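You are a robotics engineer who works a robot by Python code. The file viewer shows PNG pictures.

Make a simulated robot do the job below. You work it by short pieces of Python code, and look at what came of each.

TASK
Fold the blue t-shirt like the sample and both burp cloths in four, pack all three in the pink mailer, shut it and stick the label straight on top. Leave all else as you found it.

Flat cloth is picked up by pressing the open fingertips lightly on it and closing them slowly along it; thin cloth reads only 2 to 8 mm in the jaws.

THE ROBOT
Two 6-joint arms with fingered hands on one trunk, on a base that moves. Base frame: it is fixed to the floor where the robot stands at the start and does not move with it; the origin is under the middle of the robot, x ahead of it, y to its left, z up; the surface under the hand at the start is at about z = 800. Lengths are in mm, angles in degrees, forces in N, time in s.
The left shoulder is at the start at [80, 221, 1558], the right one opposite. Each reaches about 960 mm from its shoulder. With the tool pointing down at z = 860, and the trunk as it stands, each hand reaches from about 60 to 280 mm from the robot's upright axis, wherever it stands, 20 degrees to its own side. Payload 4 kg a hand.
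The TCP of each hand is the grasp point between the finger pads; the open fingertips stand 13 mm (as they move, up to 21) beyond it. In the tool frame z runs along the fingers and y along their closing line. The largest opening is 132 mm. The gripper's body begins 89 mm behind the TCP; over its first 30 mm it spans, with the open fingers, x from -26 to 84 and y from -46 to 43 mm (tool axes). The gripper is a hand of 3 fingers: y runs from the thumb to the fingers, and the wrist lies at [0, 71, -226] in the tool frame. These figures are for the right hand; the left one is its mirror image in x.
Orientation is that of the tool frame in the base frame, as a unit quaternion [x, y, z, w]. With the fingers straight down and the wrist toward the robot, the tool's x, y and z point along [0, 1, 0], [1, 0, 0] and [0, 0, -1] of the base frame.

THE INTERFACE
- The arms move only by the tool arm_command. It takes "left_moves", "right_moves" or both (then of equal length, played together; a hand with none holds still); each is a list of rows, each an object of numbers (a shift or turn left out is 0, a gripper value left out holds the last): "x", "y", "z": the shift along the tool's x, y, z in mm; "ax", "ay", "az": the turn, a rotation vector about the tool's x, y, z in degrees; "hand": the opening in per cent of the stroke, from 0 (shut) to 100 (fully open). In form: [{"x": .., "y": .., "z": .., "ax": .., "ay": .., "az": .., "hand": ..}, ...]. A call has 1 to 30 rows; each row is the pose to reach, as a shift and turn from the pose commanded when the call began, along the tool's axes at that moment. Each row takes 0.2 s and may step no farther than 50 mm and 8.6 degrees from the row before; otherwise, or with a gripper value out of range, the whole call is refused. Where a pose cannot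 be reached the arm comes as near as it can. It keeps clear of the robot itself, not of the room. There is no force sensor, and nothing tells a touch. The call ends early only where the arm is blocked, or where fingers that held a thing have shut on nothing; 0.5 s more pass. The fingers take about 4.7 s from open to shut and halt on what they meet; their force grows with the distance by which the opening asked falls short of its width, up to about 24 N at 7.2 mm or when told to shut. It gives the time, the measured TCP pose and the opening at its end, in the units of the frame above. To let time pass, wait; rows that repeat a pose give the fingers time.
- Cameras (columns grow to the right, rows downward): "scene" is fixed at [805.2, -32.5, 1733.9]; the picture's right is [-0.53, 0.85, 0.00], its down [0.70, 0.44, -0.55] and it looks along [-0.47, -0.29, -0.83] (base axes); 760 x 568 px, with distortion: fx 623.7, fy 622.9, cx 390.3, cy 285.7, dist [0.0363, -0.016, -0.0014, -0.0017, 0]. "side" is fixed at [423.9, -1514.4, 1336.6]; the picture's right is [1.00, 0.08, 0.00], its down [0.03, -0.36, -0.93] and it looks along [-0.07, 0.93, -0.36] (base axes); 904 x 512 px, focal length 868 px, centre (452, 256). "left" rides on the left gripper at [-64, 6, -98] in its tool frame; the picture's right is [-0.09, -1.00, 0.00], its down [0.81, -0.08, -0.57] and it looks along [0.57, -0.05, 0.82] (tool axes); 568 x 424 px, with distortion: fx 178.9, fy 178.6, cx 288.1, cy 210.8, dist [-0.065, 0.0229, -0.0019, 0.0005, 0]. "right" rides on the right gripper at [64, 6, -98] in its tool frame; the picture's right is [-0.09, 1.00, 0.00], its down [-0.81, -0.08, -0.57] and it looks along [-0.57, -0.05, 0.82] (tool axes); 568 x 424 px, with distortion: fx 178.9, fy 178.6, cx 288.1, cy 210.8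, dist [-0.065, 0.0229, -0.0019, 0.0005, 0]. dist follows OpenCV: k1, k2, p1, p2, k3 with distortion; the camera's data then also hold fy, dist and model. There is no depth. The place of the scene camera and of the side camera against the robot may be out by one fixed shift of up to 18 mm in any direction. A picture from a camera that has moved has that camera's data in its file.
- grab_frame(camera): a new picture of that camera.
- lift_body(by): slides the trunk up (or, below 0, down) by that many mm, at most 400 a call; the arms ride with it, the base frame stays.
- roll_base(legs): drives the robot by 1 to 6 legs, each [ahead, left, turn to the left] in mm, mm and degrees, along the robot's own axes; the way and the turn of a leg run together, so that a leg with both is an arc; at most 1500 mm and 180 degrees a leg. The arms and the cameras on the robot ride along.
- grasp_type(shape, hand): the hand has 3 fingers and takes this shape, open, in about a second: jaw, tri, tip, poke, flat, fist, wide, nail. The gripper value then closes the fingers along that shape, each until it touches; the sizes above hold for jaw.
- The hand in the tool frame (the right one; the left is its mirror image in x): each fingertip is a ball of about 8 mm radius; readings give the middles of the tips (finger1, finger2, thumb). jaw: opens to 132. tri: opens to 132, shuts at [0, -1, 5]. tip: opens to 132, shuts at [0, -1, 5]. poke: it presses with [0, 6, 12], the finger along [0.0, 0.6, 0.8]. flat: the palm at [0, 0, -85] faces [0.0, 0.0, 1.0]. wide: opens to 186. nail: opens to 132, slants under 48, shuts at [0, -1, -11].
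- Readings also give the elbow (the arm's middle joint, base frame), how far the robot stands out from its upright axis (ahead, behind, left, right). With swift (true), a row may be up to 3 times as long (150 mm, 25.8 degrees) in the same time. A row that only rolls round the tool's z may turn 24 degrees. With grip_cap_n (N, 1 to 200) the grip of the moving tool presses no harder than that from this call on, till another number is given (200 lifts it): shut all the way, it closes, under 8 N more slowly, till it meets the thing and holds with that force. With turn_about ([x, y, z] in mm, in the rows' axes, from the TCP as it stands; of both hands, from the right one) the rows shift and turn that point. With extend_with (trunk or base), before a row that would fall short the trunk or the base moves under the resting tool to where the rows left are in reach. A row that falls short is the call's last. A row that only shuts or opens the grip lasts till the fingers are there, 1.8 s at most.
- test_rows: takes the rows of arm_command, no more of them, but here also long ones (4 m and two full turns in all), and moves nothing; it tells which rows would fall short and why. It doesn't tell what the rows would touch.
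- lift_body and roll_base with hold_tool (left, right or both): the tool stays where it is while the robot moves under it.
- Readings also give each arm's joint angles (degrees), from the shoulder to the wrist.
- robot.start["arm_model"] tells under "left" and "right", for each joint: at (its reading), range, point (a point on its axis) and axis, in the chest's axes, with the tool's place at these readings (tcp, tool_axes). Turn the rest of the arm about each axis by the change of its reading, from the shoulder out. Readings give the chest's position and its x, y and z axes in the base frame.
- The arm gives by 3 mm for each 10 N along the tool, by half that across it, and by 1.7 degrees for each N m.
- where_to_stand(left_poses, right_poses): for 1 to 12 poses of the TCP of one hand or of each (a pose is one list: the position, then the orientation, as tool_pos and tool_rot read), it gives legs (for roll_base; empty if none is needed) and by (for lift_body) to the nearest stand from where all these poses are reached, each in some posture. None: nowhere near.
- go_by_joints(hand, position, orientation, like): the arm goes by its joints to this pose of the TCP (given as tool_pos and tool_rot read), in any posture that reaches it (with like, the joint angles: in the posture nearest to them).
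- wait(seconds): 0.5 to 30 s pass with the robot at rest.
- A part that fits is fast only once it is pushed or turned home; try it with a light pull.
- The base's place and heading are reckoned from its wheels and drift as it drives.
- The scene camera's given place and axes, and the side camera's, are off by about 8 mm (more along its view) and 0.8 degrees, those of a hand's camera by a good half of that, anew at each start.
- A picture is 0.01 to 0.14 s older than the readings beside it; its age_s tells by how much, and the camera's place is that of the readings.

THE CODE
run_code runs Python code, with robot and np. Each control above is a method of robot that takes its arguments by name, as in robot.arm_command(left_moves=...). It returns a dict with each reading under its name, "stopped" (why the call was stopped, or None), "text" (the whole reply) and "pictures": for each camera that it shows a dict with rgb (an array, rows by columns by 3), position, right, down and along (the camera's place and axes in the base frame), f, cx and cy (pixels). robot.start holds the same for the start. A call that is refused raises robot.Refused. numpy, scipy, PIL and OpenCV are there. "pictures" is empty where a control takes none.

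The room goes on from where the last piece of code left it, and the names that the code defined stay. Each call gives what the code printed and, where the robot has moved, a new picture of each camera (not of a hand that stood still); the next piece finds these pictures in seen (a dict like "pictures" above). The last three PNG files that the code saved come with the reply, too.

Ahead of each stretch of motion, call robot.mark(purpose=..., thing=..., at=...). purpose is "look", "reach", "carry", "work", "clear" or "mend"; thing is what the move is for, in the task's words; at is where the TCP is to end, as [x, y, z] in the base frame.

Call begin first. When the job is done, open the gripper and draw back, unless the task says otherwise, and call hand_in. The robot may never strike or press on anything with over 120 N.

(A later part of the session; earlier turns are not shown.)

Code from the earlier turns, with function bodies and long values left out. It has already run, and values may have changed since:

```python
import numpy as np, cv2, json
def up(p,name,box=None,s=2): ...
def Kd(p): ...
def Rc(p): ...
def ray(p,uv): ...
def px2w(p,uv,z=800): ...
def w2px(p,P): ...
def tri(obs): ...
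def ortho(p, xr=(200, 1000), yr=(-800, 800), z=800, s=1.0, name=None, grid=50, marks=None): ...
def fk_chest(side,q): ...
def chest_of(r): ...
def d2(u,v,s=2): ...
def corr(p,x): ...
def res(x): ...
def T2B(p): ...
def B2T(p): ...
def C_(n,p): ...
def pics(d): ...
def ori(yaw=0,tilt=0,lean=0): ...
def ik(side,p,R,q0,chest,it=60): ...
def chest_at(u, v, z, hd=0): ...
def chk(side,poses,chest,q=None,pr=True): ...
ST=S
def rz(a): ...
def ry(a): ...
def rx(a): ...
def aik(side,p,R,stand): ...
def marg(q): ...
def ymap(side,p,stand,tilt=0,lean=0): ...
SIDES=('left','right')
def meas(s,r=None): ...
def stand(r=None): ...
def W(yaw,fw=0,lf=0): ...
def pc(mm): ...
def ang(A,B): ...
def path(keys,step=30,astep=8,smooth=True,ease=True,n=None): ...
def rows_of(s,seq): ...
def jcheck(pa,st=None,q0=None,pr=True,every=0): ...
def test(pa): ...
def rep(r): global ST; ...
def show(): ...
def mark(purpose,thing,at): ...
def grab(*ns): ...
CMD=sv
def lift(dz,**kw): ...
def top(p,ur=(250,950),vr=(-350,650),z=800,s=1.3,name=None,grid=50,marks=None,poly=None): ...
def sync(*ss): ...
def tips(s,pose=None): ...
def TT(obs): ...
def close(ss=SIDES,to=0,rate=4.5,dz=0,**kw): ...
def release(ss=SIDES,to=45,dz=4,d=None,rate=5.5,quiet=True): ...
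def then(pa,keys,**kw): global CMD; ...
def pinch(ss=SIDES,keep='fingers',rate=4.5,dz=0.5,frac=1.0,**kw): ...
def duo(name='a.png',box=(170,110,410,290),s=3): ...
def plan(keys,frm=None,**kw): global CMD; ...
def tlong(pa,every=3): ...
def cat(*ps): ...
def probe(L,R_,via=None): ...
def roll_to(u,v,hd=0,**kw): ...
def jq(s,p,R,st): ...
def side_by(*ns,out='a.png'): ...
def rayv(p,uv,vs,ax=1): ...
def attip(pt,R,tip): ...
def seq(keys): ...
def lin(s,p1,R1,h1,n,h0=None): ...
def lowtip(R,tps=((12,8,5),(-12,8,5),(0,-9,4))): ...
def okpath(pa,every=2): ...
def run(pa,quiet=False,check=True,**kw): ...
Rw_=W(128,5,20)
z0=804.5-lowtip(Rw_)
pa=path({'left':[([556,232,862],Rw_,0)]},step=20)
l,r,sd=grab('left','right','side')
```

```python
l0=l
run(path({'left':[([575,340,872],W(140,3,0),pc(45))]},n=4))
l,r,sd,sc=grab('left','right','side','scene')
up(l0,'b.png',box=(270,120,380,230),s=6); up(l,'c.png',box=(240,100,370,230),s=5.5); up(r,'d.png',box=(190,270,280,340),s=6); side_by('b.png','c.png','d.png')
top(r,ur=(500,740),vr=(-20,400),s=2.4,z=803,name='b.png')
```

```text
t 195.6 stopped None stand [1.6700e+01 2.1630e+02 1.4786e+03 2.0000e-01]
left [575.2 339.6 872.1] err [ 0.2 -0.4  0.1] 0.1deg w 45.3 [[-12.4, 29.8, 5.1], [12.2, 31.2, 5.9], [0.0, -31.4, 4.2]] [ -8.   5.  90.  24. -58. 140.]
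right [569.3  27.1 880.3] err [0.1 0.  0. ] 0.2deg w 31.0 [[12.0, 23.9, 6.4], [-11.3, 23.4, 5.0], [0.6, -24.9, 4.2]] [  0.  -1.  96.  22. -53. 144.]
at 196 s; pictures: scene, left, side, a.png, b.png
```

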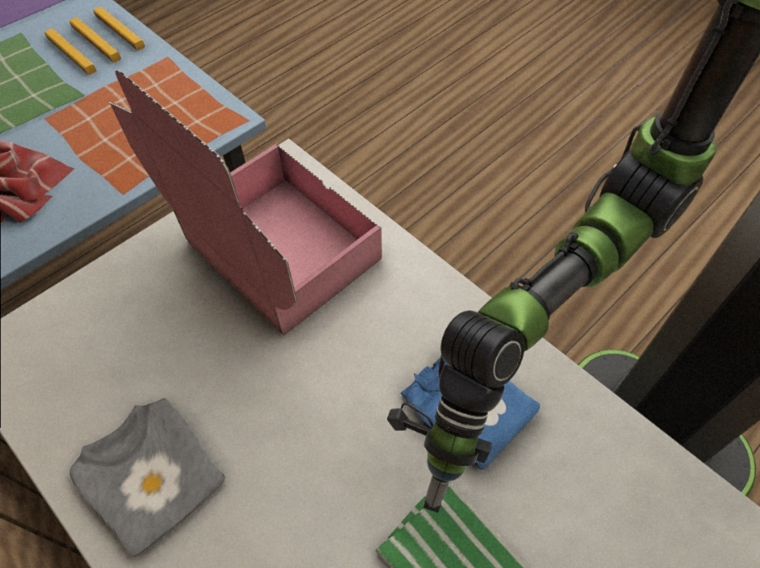

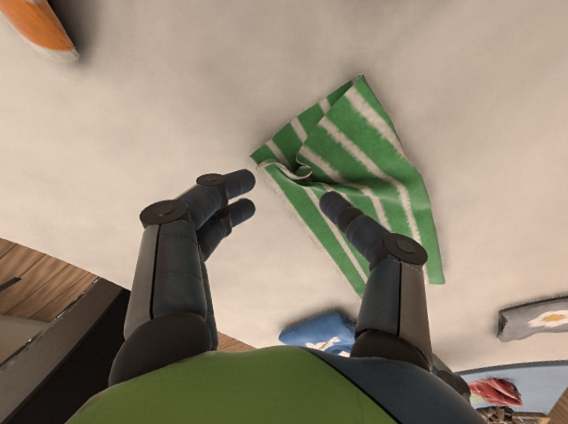

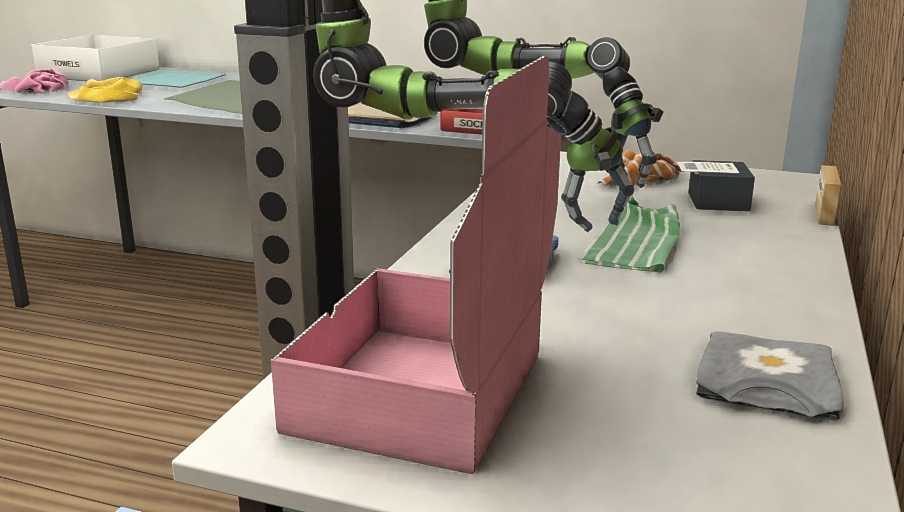

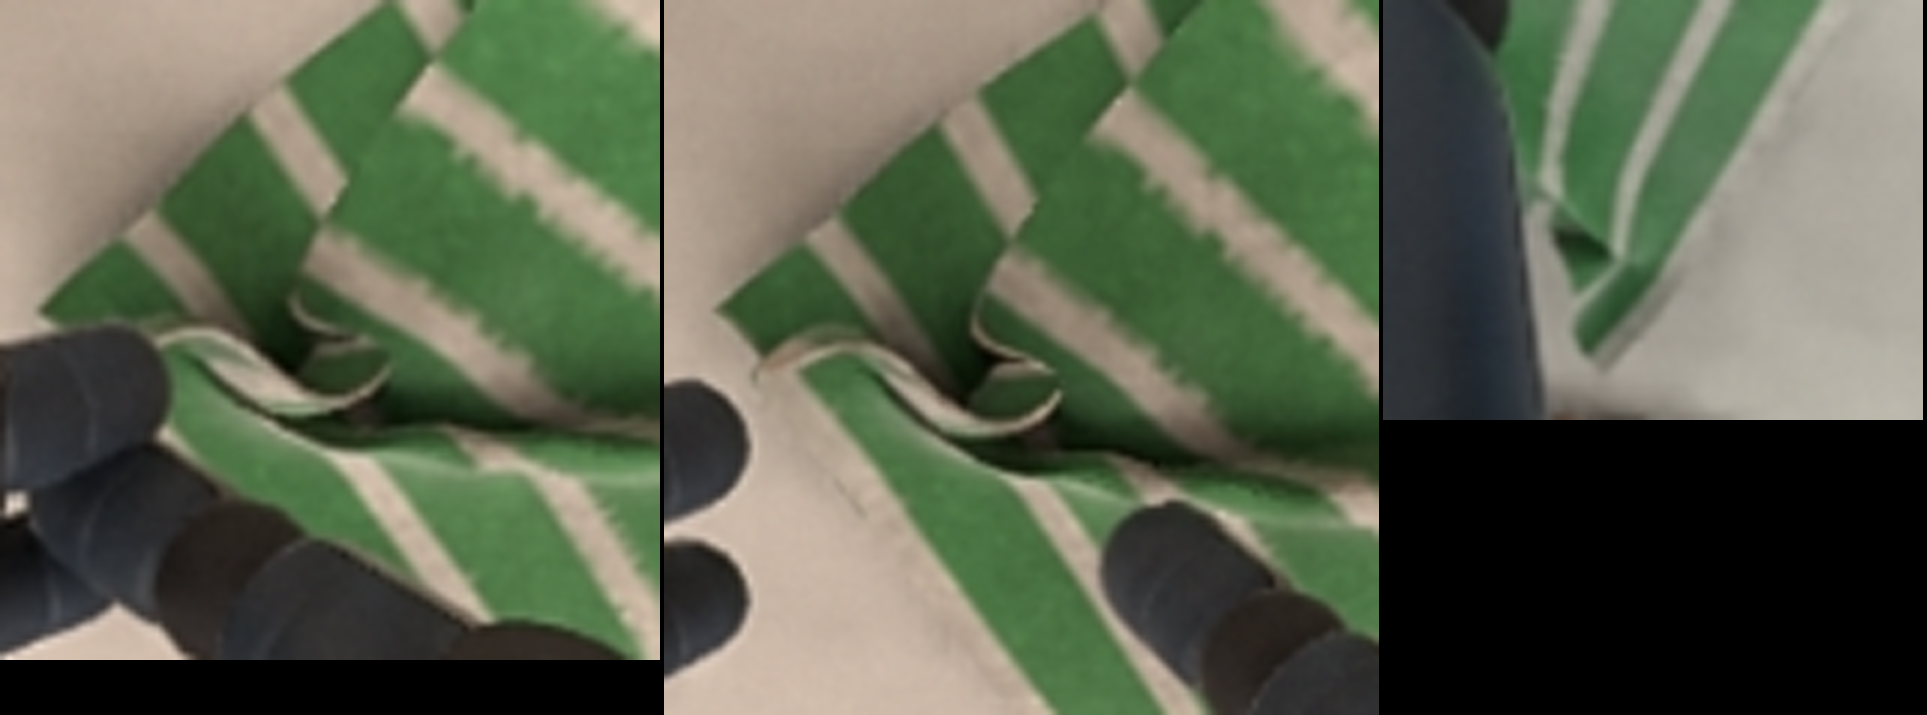

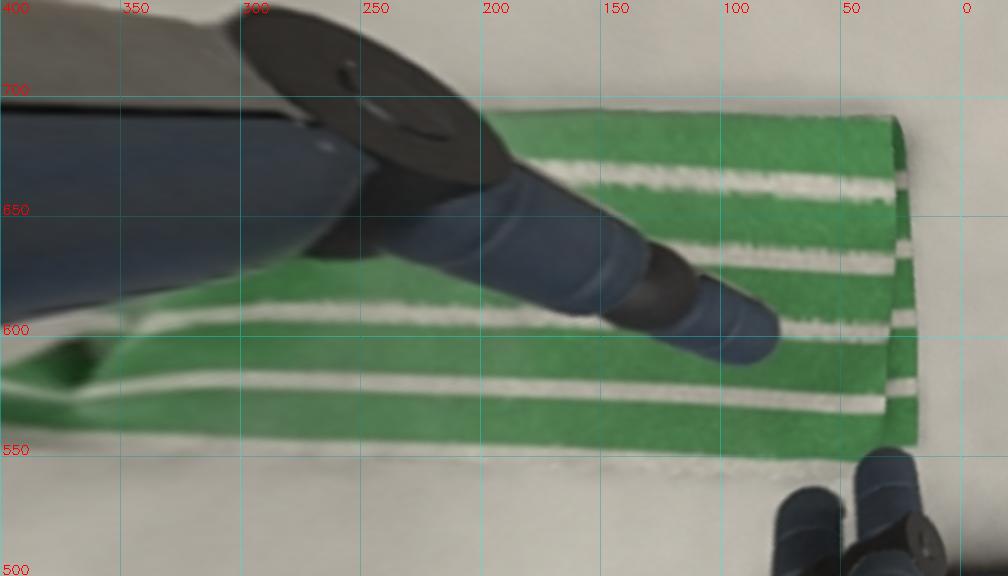

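```python
print('corner',TT([(l,(257,168.5)),(r,(226.7,331.7))]))
print('bend',TT([(l,(273,161.5)),(l0,(303,175))]),TT([(l,(273,161.5)),(r,(222,321))]))
print('curl',TT([(l,(311.5,171.5)),(l0,(335,180))]),TT([(l,(311.5,171.5)),(sd,(632,197.5))]))
print('base',B2T(px2w(l,[(265,168),(283,176),(298,186)],803)).round(), 'bottom corner',B2T(px2w(l,[(249.5,156),(362,74)],801)).round())
print(ymap('left',(570,350,818),stand()))
```

```text
corner (array([565.8, 365.2, 838.8]), [0.2, 0.2])
bend (array([580.8, 363.6, 846.3]), [0.7, 0.7]) (array([579.4, 359.4, 826.7]), [2.5, 2.5])
curl (array([598.6, 333.9, 827.5]), [0.3, 0.3]) (array([591.6, 333.2, 828.7]), [7.0, 7.0])
base [[561. 353. 803.]
 [571. 336. 803.]
 [577. 318. 803.]] bottom corner [[556. 371. 801.]
 [672. 370. 801.]]
aBBBBB BBBBaa aaBBBB BBBBBx
at 196 s; pictures: none, as the robot has not moved
```

```python
RL=W(92,3,0)
mark('mend','green burp cloth',[562,362,818])
run(path({'left':[([571,354,850],RL,pc(38)),([570,356,820],)]},step=16),quiet=True)
p,R,h=CMD['left']; run({'left':[(p,R,0.),(p,R,0.)]})
l,=grab('left'); up(l,'a.png',box=(190,110,420,290),s=3.5)
```

```text
t 200.1 stopped None stand [1.6700e+01 2.1630e+02 1.4786e+03 2.0000e-01]
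left [570.5 355.8 820. ] err [ 0.5 -0.2  0. ] 0.4deg w 0.0 [[-12.6, 5.2, 6.2], [12.1, 2.3, 4.0], [-0.1, -4.6, 4.5]] [ -2.  13.  71.  40. -80.  86.]
right [569.4  27.1 880.2] err [ 0.2  0.  -0.1] 0.2deg w 31.0 [[12.0, 23.9, 6.4], [-11.3, 23.4, 5.0], [0.6, -24.9, 4.2]] [  0.  -1.  96.  22. -53. 144.]
at 200 s; pictures: scene, left, side, a.png
```

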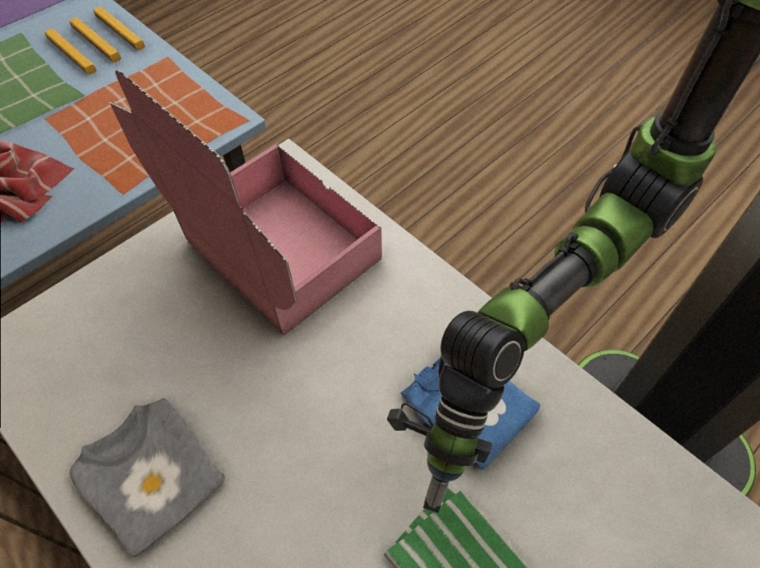

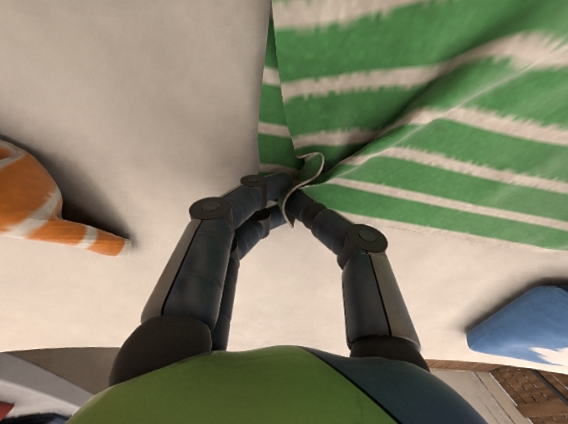

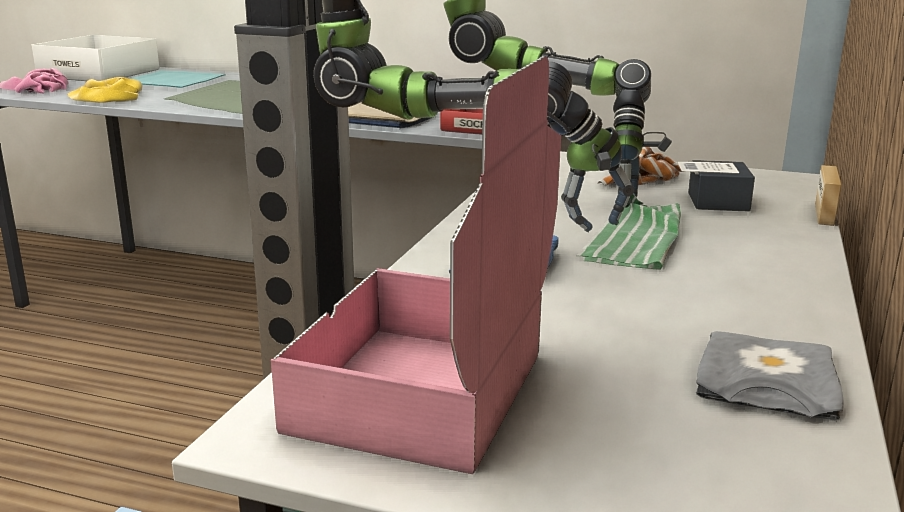

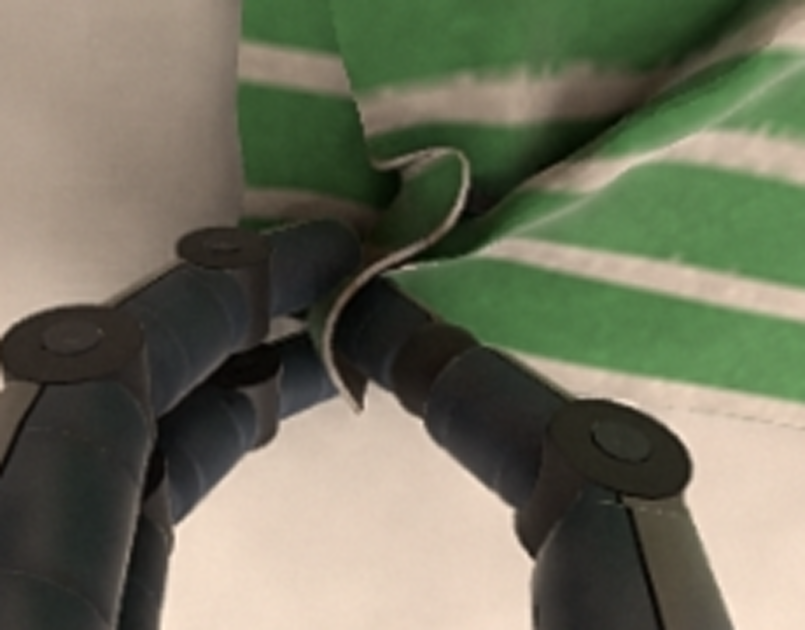

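```python
pa=path({'left':[([590,342,875],W(100,6,-8)),([655,322,925],W(110,10,-15))]},step=16); jcheck(pa); run(pa)
l,r,sd,sc=grab('left','right','side','scene')
top(l,ur=(500,760),vr=(180,430),s=2.4,z=802,name='a.png'); top(r,ur=(500,760),vr=(0,420),s=2.4,z=802,name='b.png');side_by('a.png','b.png')
```

```text
left 11 rows; reach margin 95 joint margin 35 (row 1) max jump 3 end [  1.  18.  76.  55. -73. 101.]
t 202.8 stopped None stand [1.6700e+01 2.1630e+02 1.4786e+03 2.0000e-01]
left [654.9 321.5 925.1] err [-0.1 -0.5  0.1] 0.4deg w 0.0 [[-12.6, 5.2, 6.2], [12.1, 2.3, 4.0], [-0.1, -4.6, 4.5]] [  1.  17.  77.  55. -73. 101.]
right [569.6  27.3 880.2] err [ 0.4  0.2 -0.1] 0.2deg w 31.0 [[12.0, 23.9, 6.4], [-11.3, 23.4, 5.0], [0.6, -24.9, 4.2]] [  0.  -1.  96.  22. -53. 144.]
at 203 s; pictures: scene, left, side, a.png
```

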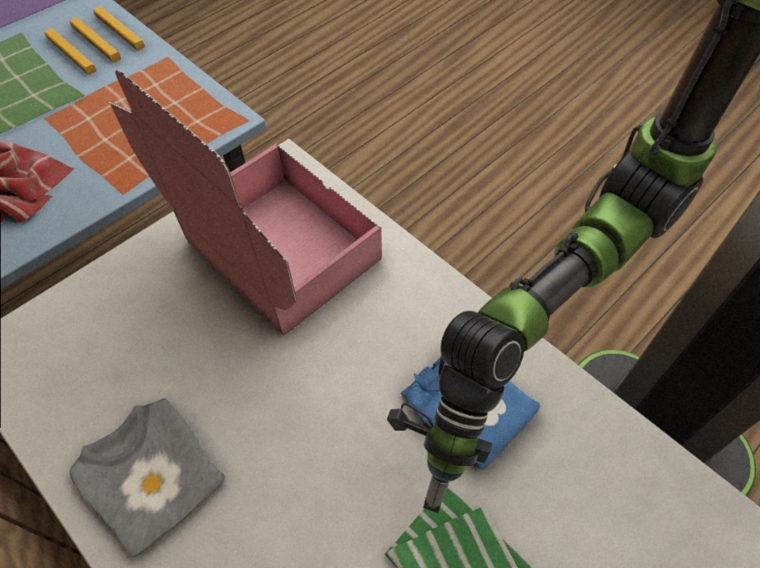

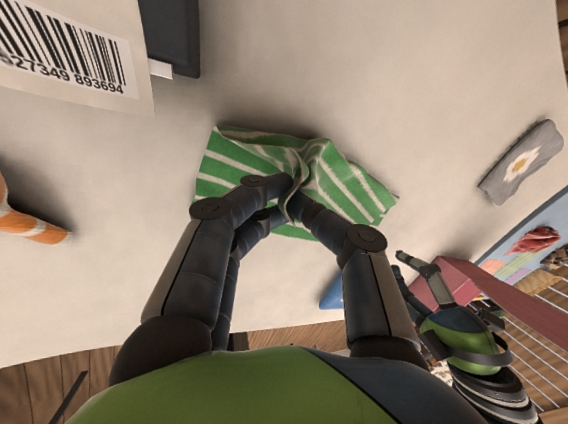

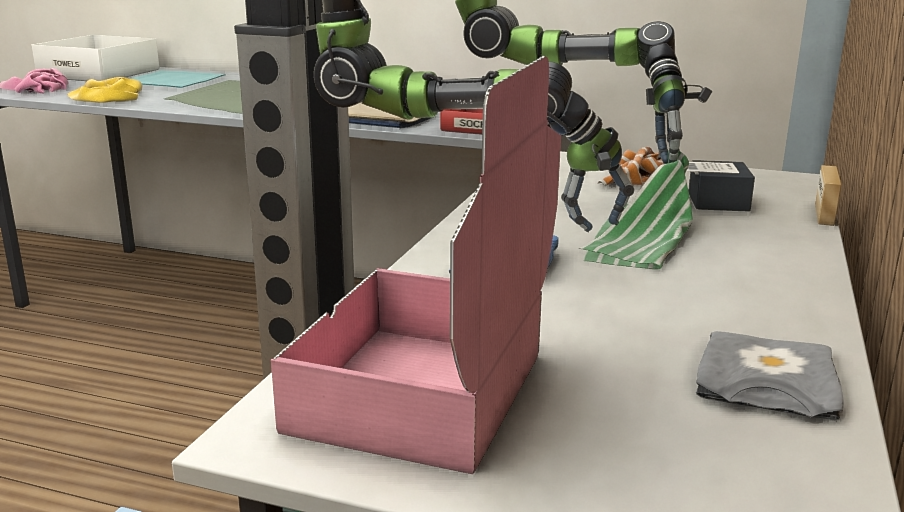

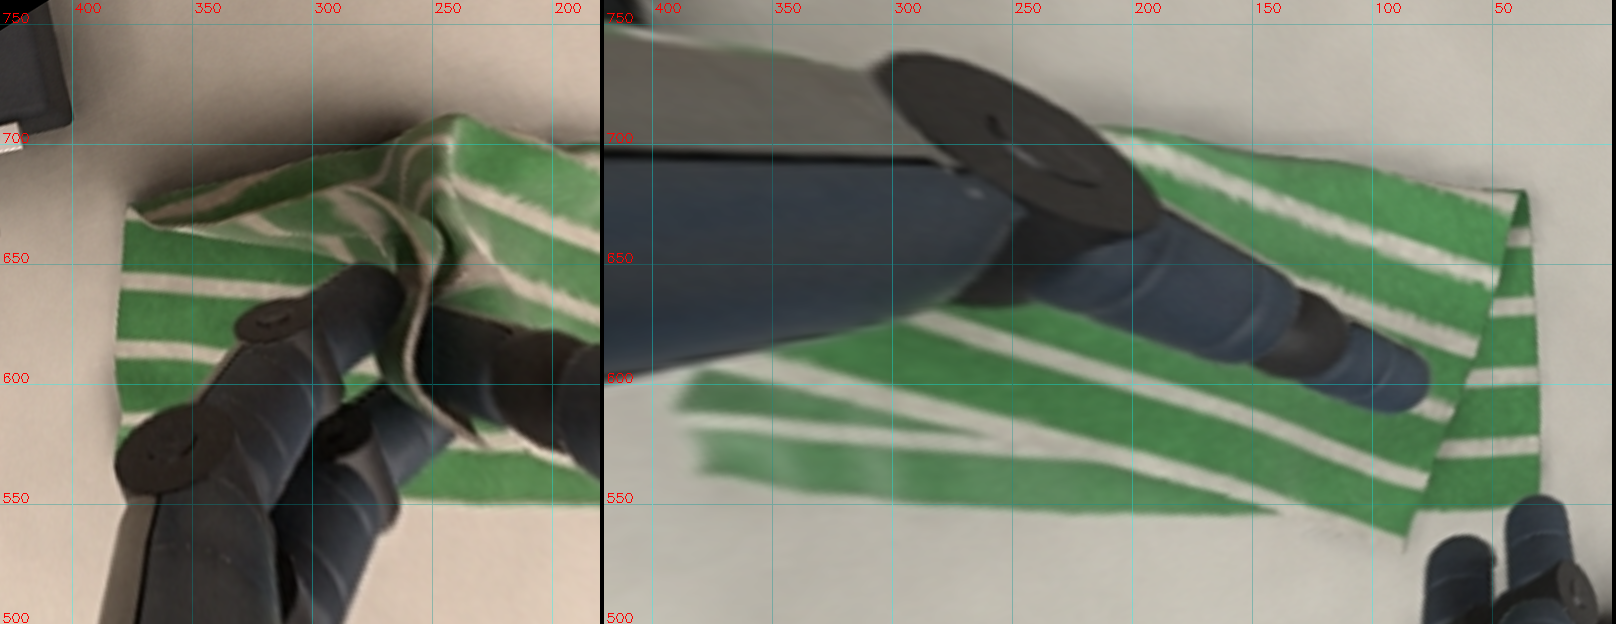

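```python
mark('mend','green burp cloth',[582,352,811])
run(path({'left':[([715,305,905],W(125,16,-6)),([760,290,865],W(135,22,0))]},step=22),quiet=True)
pa={'left':lin('left',[760,290,872],W(135,22,0),pc(46),3),'right':lin('right',CMD['right'][0],CMD['right'][1],CMD['right'][2],3)}
pb=plan({'left':[([700,315,905],W(145,12),pc(46)),([585,352,868],W(162,0),pc(46))],'right':[([574,38,878],W(-158,4),pc(46)),([578,56,868],W(-163,0),pc(46))]},pa,step=32)
pb['right']=[(p,R,pc(46)) for p,R,h in pb['right']]
al=cat(pa,pb); jcheck(al); run(al)
l,r,sd,sc=grab('left','right','side','scene'); mk=tips('left')+tips('right')
top(l,ur=(500,800),vr=(180,430),s=2.4,z=802,name='a.png',marks=mk); top(r,ur=(500,800),vr=(0,250),s=2.4,z=802,name='b.png',marks=mk);side_by('a.png','b.png')
```

```text
left 11 rows; reach margin 36 joint margin 4 (row 10) max jump 13 end [ -9.   7.  87.   7. -54. 168.]
right 11 rows; reach margin 156 joint margin 6 (row 10) max jump 5 end [ -5.   5.  89.   9. -55. 166.]
t 208.5 stopped None stand [1.6700e+01 2.1630e+02 1.4786e+03 2.0000e-01]
left [585.3 352.1 868.4] err [0.3 0.1 0.4] 0.3deg w 45.9 [[-11.0, 31.2, 5.2], [10.8, 30.9, 5.1], [0.7, -31.9, 4.6]] [ -9.   6.  88.   8. -54. 168.]
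right [578.1  56.  868.1] err [0.1 0.  0.1] 0.2deg w 45.0 [[11.4, 30.9, 5.2], [-12.1, 29.5, 5.7], [-0.4, -31.5, 4.7]] [ -5.   4.  90.   9. -55. 166.]
at 208 s; pictures: scene, right, left, side, a.png
```

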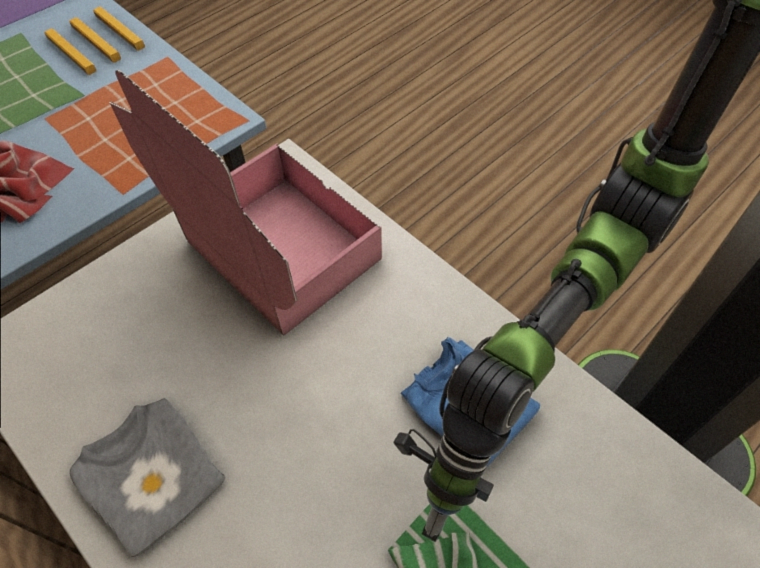

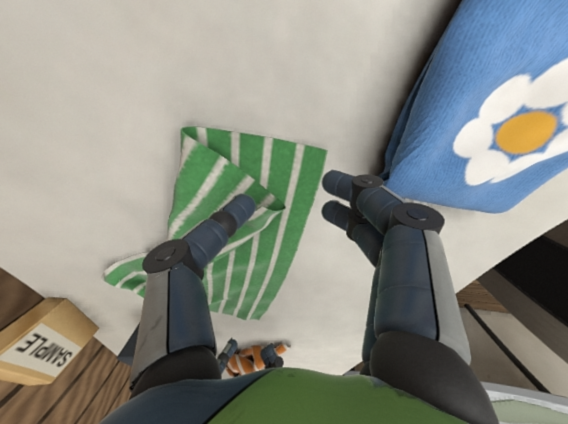

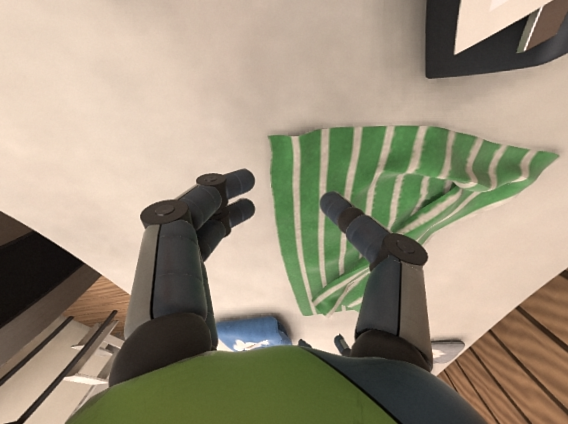

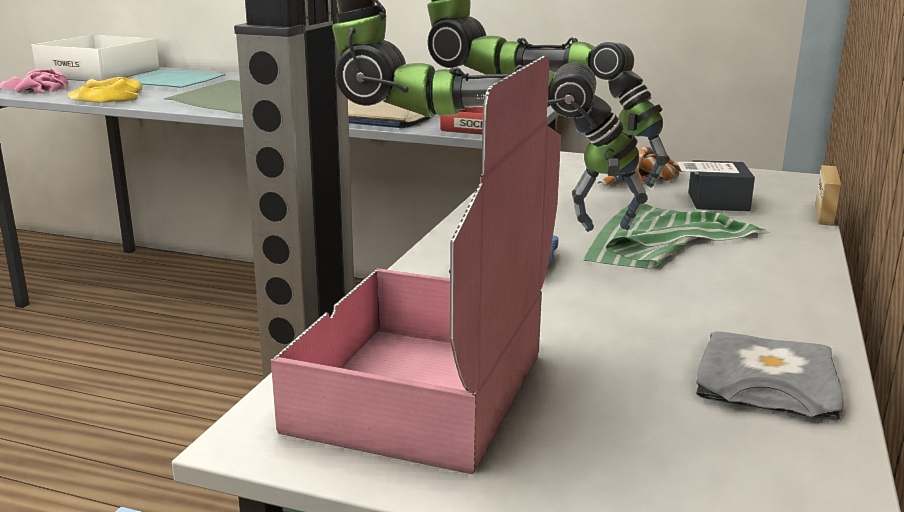

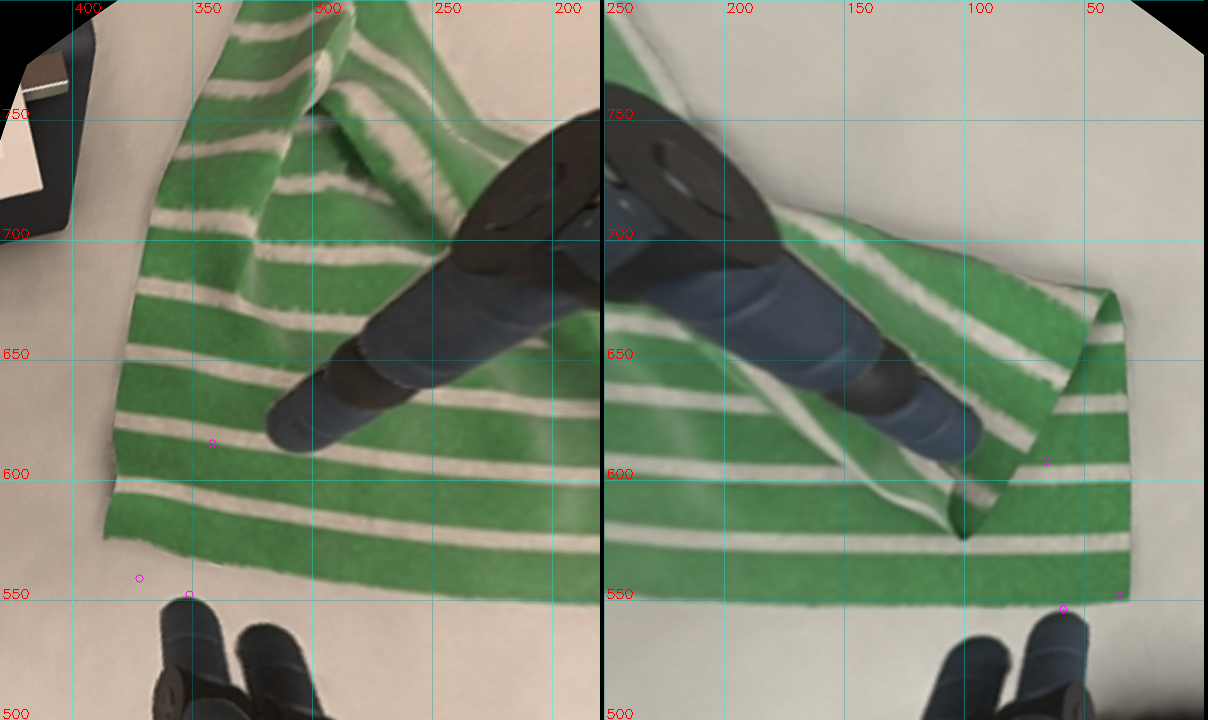

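```python
import inspect
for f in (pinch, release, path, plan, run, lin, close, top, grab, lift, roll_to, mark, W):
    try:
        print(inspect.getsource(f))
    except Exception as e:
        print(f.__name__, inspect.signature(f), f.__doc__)
show()
P=grab('left','right','side','scene')
print(type(P))
```

```text
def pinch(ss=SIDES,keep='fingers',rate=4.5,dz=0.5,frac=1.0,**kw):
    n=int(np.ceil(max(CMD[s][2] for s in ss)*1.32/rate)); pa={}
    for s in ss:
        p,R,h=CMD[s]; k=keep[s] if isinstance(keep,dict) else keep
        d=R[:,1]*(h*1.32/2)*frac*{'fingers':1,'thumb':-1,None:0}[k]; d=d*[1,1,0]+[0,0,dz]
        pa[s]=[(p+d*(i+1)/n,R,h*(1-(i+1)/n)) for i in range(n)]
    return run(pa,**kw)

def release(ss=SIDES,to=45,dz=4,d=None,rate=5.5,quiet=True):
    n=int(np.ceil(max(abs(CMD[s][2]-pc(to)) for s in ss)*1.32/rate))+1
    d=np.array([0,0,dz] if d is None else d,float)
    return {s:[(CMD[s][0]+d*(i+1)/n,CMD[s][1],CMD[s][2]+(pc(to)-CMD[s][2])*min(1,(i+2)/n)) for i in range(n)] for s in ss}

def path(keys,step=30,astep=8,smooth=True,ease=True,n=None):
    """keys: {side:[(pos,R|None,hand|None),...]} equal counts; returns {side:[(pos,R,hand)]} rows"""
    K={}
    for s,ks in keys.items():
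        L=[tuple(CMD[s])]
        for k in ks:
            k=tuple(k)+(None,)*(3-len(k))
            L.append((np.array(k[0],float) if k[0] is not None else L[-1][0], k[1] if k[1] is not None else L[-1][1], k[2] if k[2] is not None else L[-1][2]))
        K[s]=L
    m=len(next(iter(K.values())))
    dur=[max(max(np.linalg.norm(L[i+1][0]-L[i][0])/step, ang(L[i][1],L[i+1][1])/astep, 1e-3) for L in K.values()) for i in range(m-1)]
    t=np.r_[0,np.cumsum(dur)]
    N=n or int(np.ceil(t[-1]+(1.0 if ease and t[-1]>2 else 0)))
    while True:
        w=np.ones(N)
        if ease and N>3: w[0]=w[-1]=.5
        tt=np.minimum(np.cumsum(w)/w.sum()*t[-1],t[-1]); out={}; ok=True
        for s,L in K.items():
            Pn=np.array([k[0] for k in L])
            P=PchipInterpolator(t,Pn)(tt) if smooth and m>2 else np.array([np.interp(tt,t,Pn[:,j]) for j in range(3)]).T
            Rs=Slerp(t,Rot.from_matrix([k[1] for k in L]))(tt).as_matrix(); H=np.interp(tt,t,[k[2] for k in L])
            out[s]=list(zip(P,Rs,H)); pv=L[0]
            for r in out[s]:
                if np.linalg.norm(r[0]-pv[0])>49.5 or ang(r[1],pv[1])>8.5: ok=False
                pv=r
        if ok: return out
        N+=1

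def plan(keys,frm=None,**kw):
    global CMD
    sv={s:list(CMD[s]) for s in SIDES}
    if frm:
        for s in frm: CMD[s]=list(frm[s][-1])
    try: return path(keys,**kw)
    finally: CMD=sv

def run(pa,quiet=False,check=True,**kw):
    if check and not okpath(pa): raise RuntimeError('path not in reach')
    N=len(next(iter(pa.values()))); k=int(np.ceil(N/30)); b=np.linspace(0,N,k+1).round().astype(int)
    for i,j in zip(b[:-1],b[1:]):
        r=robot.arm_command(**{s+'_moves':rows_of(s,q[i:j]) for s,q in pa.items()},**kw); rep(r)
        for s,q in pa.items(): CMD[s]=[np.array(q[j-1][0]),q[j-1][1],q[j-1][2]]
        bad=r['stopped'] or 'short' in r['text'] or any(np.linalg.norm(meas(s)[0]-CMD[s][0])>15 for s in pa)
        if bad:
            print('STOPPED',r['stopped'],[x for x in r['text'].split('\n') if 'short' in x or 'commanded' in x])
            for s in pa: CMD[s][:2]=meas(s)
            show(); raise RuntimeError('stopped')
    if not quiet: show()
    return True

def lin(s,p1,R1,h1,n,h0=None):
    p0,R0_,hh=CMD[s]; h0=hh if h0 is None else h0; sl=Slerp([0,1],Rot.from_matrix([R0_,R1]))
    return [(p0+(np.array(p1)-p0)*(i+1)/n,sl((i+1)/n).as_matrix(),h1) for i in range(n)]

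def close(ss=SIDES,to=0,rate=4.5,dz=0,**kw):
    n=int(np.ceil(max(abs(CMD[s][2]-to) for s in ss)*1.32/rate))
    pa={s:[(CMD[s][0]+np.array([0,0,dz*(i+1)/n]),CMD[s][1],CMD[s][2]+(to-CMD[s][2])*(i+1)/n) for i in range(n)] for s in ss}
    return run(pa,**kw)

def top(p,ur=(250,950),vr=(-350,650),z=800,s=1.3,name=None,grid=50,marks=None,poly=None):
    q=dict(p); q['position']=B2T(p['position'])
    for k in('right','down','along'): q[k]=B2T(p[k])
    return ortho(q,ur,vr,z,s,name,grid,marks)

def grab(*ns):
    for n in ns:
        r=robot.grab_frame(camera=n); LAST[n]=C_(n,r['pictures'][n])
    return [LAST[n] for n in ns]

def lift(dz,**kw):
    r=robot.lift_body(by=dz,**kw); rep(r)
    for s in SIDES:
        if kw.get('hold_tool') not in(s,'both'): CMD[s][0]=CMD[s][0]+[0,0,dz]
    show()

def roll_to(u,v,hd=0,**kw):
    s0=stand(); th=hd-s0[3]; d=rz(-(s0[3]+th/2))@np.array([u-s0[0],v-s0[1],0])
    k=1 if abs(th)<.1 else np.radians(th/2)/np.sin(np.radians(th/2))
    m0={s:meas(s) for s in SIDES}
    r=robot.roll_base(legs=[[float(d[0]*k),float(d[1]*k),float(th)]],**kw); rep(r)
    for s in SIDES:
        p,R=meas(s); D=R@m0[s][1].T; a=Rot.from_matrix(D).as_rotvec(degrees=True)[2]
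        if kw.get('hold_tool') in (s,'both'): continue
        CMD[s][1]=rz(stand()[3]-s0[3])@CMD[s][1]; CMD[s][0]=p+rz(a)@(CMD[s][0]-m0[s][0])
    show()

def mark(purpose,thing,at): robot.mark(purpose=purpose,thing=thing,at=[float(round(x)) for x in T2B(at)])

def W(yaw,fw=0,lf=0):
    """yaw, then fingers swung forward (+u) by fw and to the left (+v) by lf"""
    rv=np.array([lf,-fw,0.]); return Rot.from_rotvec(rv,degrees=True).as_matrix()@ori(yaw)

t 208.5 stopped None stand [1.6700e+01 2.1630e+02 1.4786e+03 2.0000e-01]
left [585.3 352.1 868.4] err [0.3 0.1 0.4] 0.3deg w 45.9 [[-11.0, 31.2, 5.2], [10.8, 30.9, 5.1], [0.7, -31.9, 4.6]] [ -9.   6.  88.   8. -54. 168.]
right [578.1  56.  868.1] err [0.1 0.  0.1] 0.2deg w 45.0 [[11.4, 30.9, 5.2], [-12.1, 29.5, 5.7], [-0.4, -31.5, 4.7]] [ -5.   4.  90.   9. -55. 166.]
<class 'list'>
at 208 s; pictures: none, as the robot has not moved
```

```python
pl,pr,ps,pc_=P
top(pl,(450,900),(-50,550),801,1.4,'tl.png')
top(pr,(450,900),(-50,550),801,1.4,'tr.png')
side_by('tl.png','tr.png',out='t.png')
up(ps,'s.png',(250,150,750,400),2)
duo
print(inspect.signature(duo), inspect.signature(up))
```

```text
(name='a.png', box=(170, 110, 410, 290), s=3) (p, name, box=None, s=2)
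at 208 s; pictures: t.png, s.png
```

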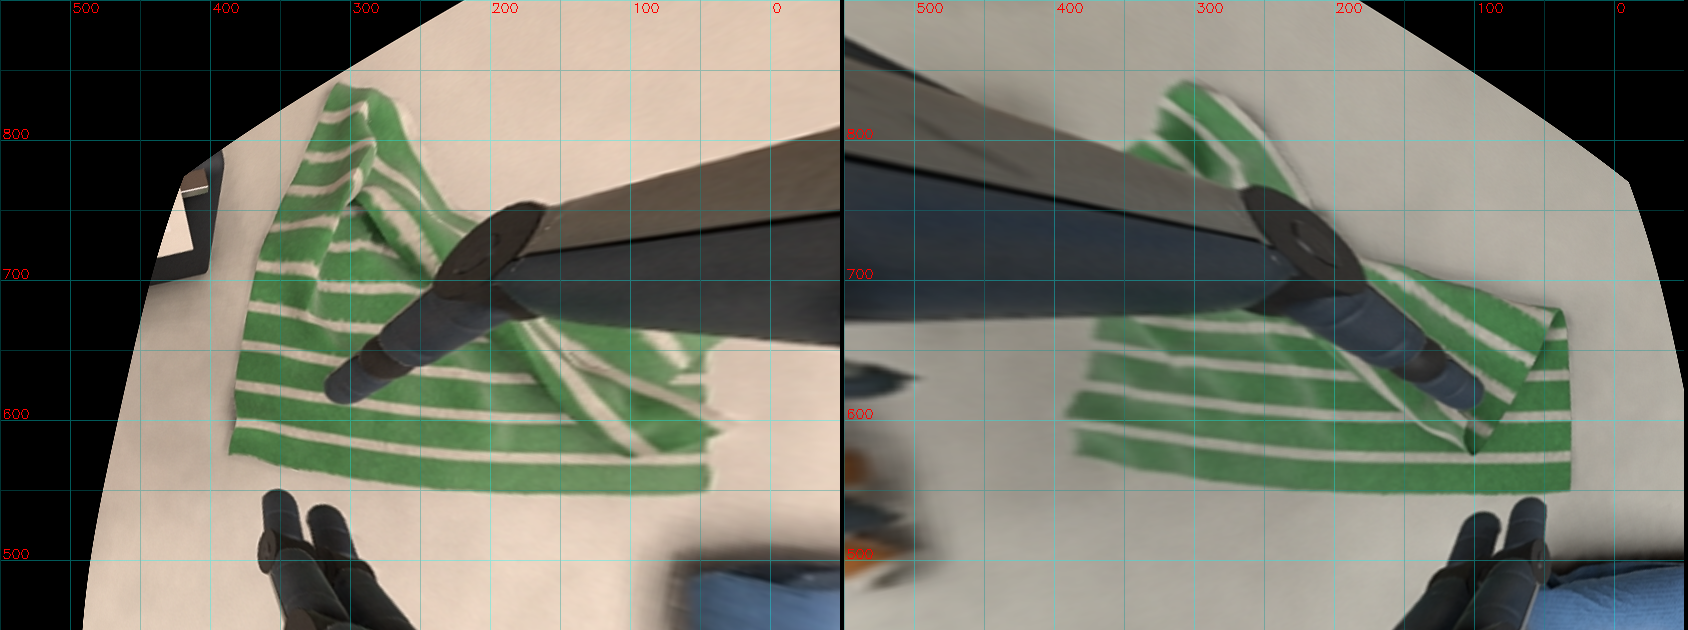

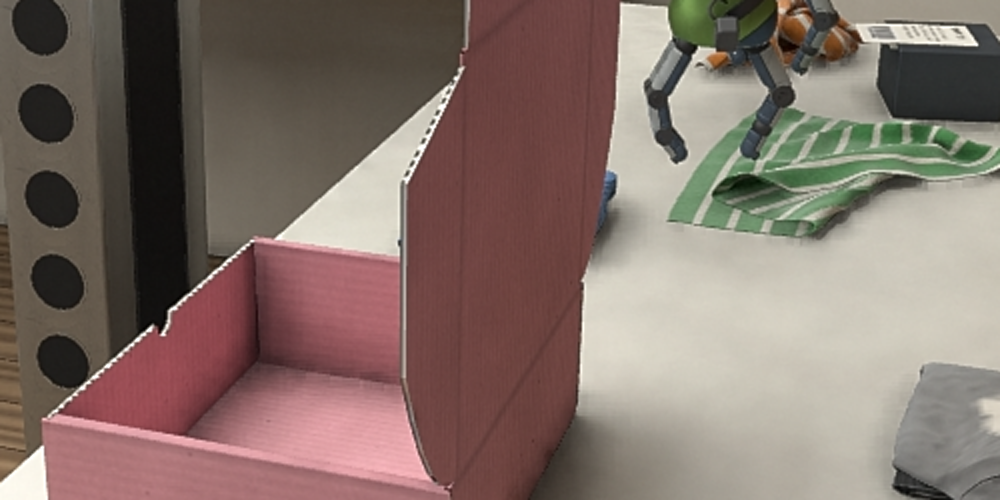

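```python
mark('reach','green burp cloth',[603,356,811])
pa=path({'left':[((603,356,835),None,None),((603,356,811.3),None,None)],'right':[((583,54,835),None,None),((583,54,811.3),None,None)]},step=18)
run(pa)
pl,pr=grab('left','right'); duo('a.png'); print(tips('left'),tips('right'))
```

```text
t 209.9 stopped None stand [1.670e+01 2.163e+02 1.479e+03 2.000e-01]
left [603.2 355.7 815.2] err [ 0.2 -0.3  3.9] 0.3deg w 46.2 [[-11.0, 31.2, 5.2], [10.8, 30.9, 5.1], [0.7, -31.9, 4.6]] [ -8.  10.  73.  10. -44. 165.]
right [582.9  53.8 815.1] err [-0.1 -0.2  3.8] 0.4deg w 45.6 [[11.7, 30.6, 5.3], [-11.7, 31.0, 4.9], [-0.4, -31.5, 4.7]] [ -5.   6.  78.  10. -46. 163.]
[array([577.0116261 , 375.81259817, 809.8585579 ]), array([570.52265796, 354.99860764, 809.96387004]), array([633.34974601, 345.08647942, 810.74279316])] [array([557.13268244,  33.50935993, 809.83553903]), array([549.77611628,  55.72758337, 810.16942729]), array([612.80327543,  63.57014078, 810.39636942])]
at 210 s; pictures: scene, right, left, side, a.png
```

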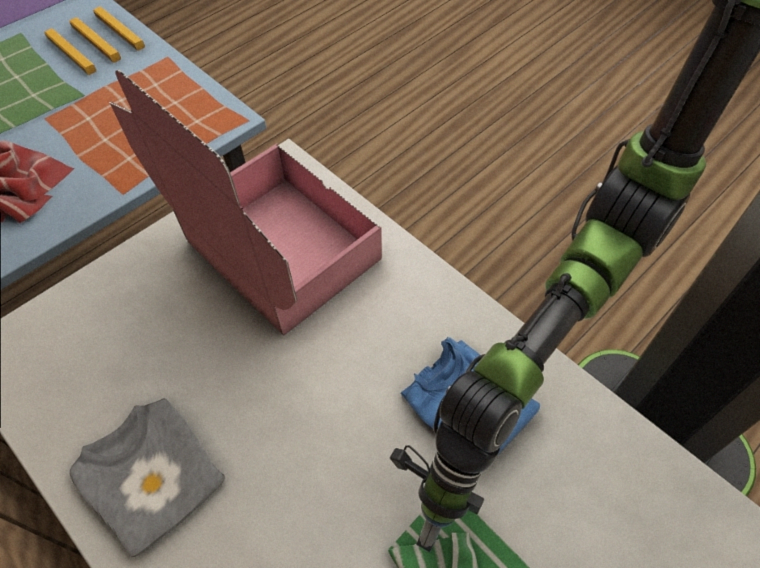

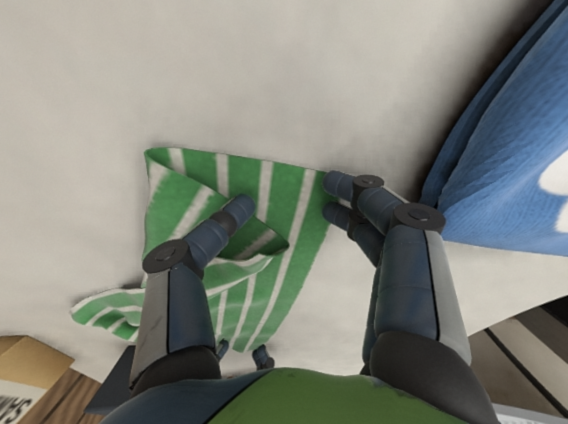

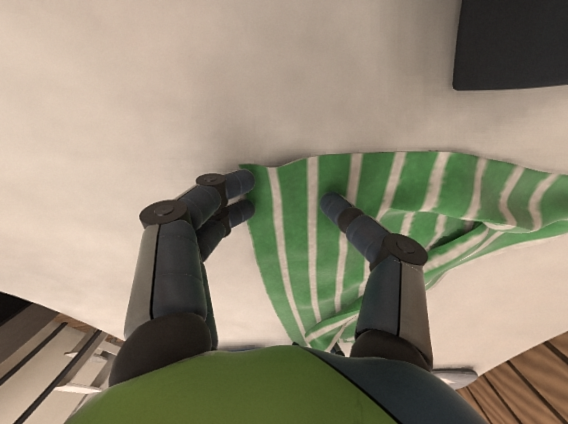

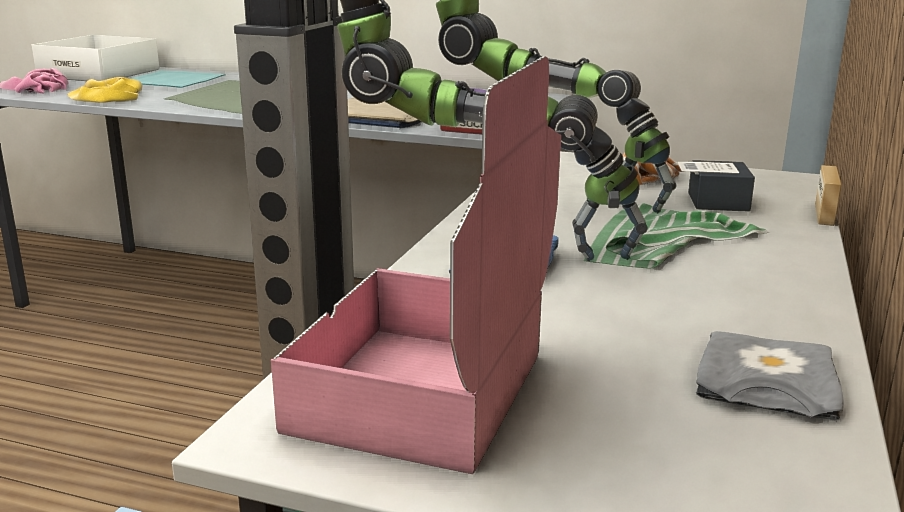

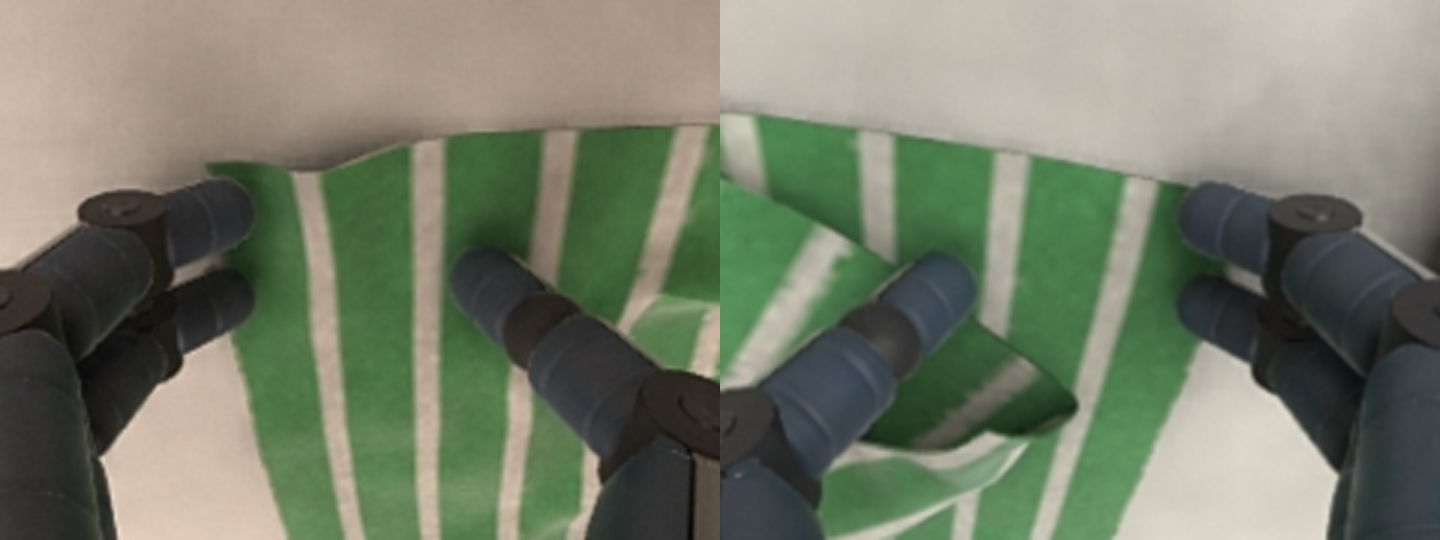

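```python
mark('work','green burp cloth',[581,363,812])
pinch(SIDES,keep='fingers',frac=1.0)
pl,pr=grab('left','right'); duo('a.png')
```

```text
t 212.7 stopped None stand [1.6700e+01 2.1630e+02 1.4787e+03 2.0000e-01]
left [581.7 362.7 812.5] err [ 0.5 -0.4  0.7] 0.3deg w 10.2 [[-11.8, 6.9, 2.1], [12.3, 7.5, 3.0], [-0.5, -6.4, 0.2]] [ -7.   7.  78.  10. -45. 165.]
right [561.2  47.7 812.5] err [0.2 0.5 0.7] 0.2deg w 8.4 [[12.4, 6.7, 3.3], [-13.1, 5.9, 2.7], [-0.3, -4.3, -1.0]] [ -4.   3.  82.  11. -46. 162.]
at 213 s; pictures: scene, right, left, side, a.png
```

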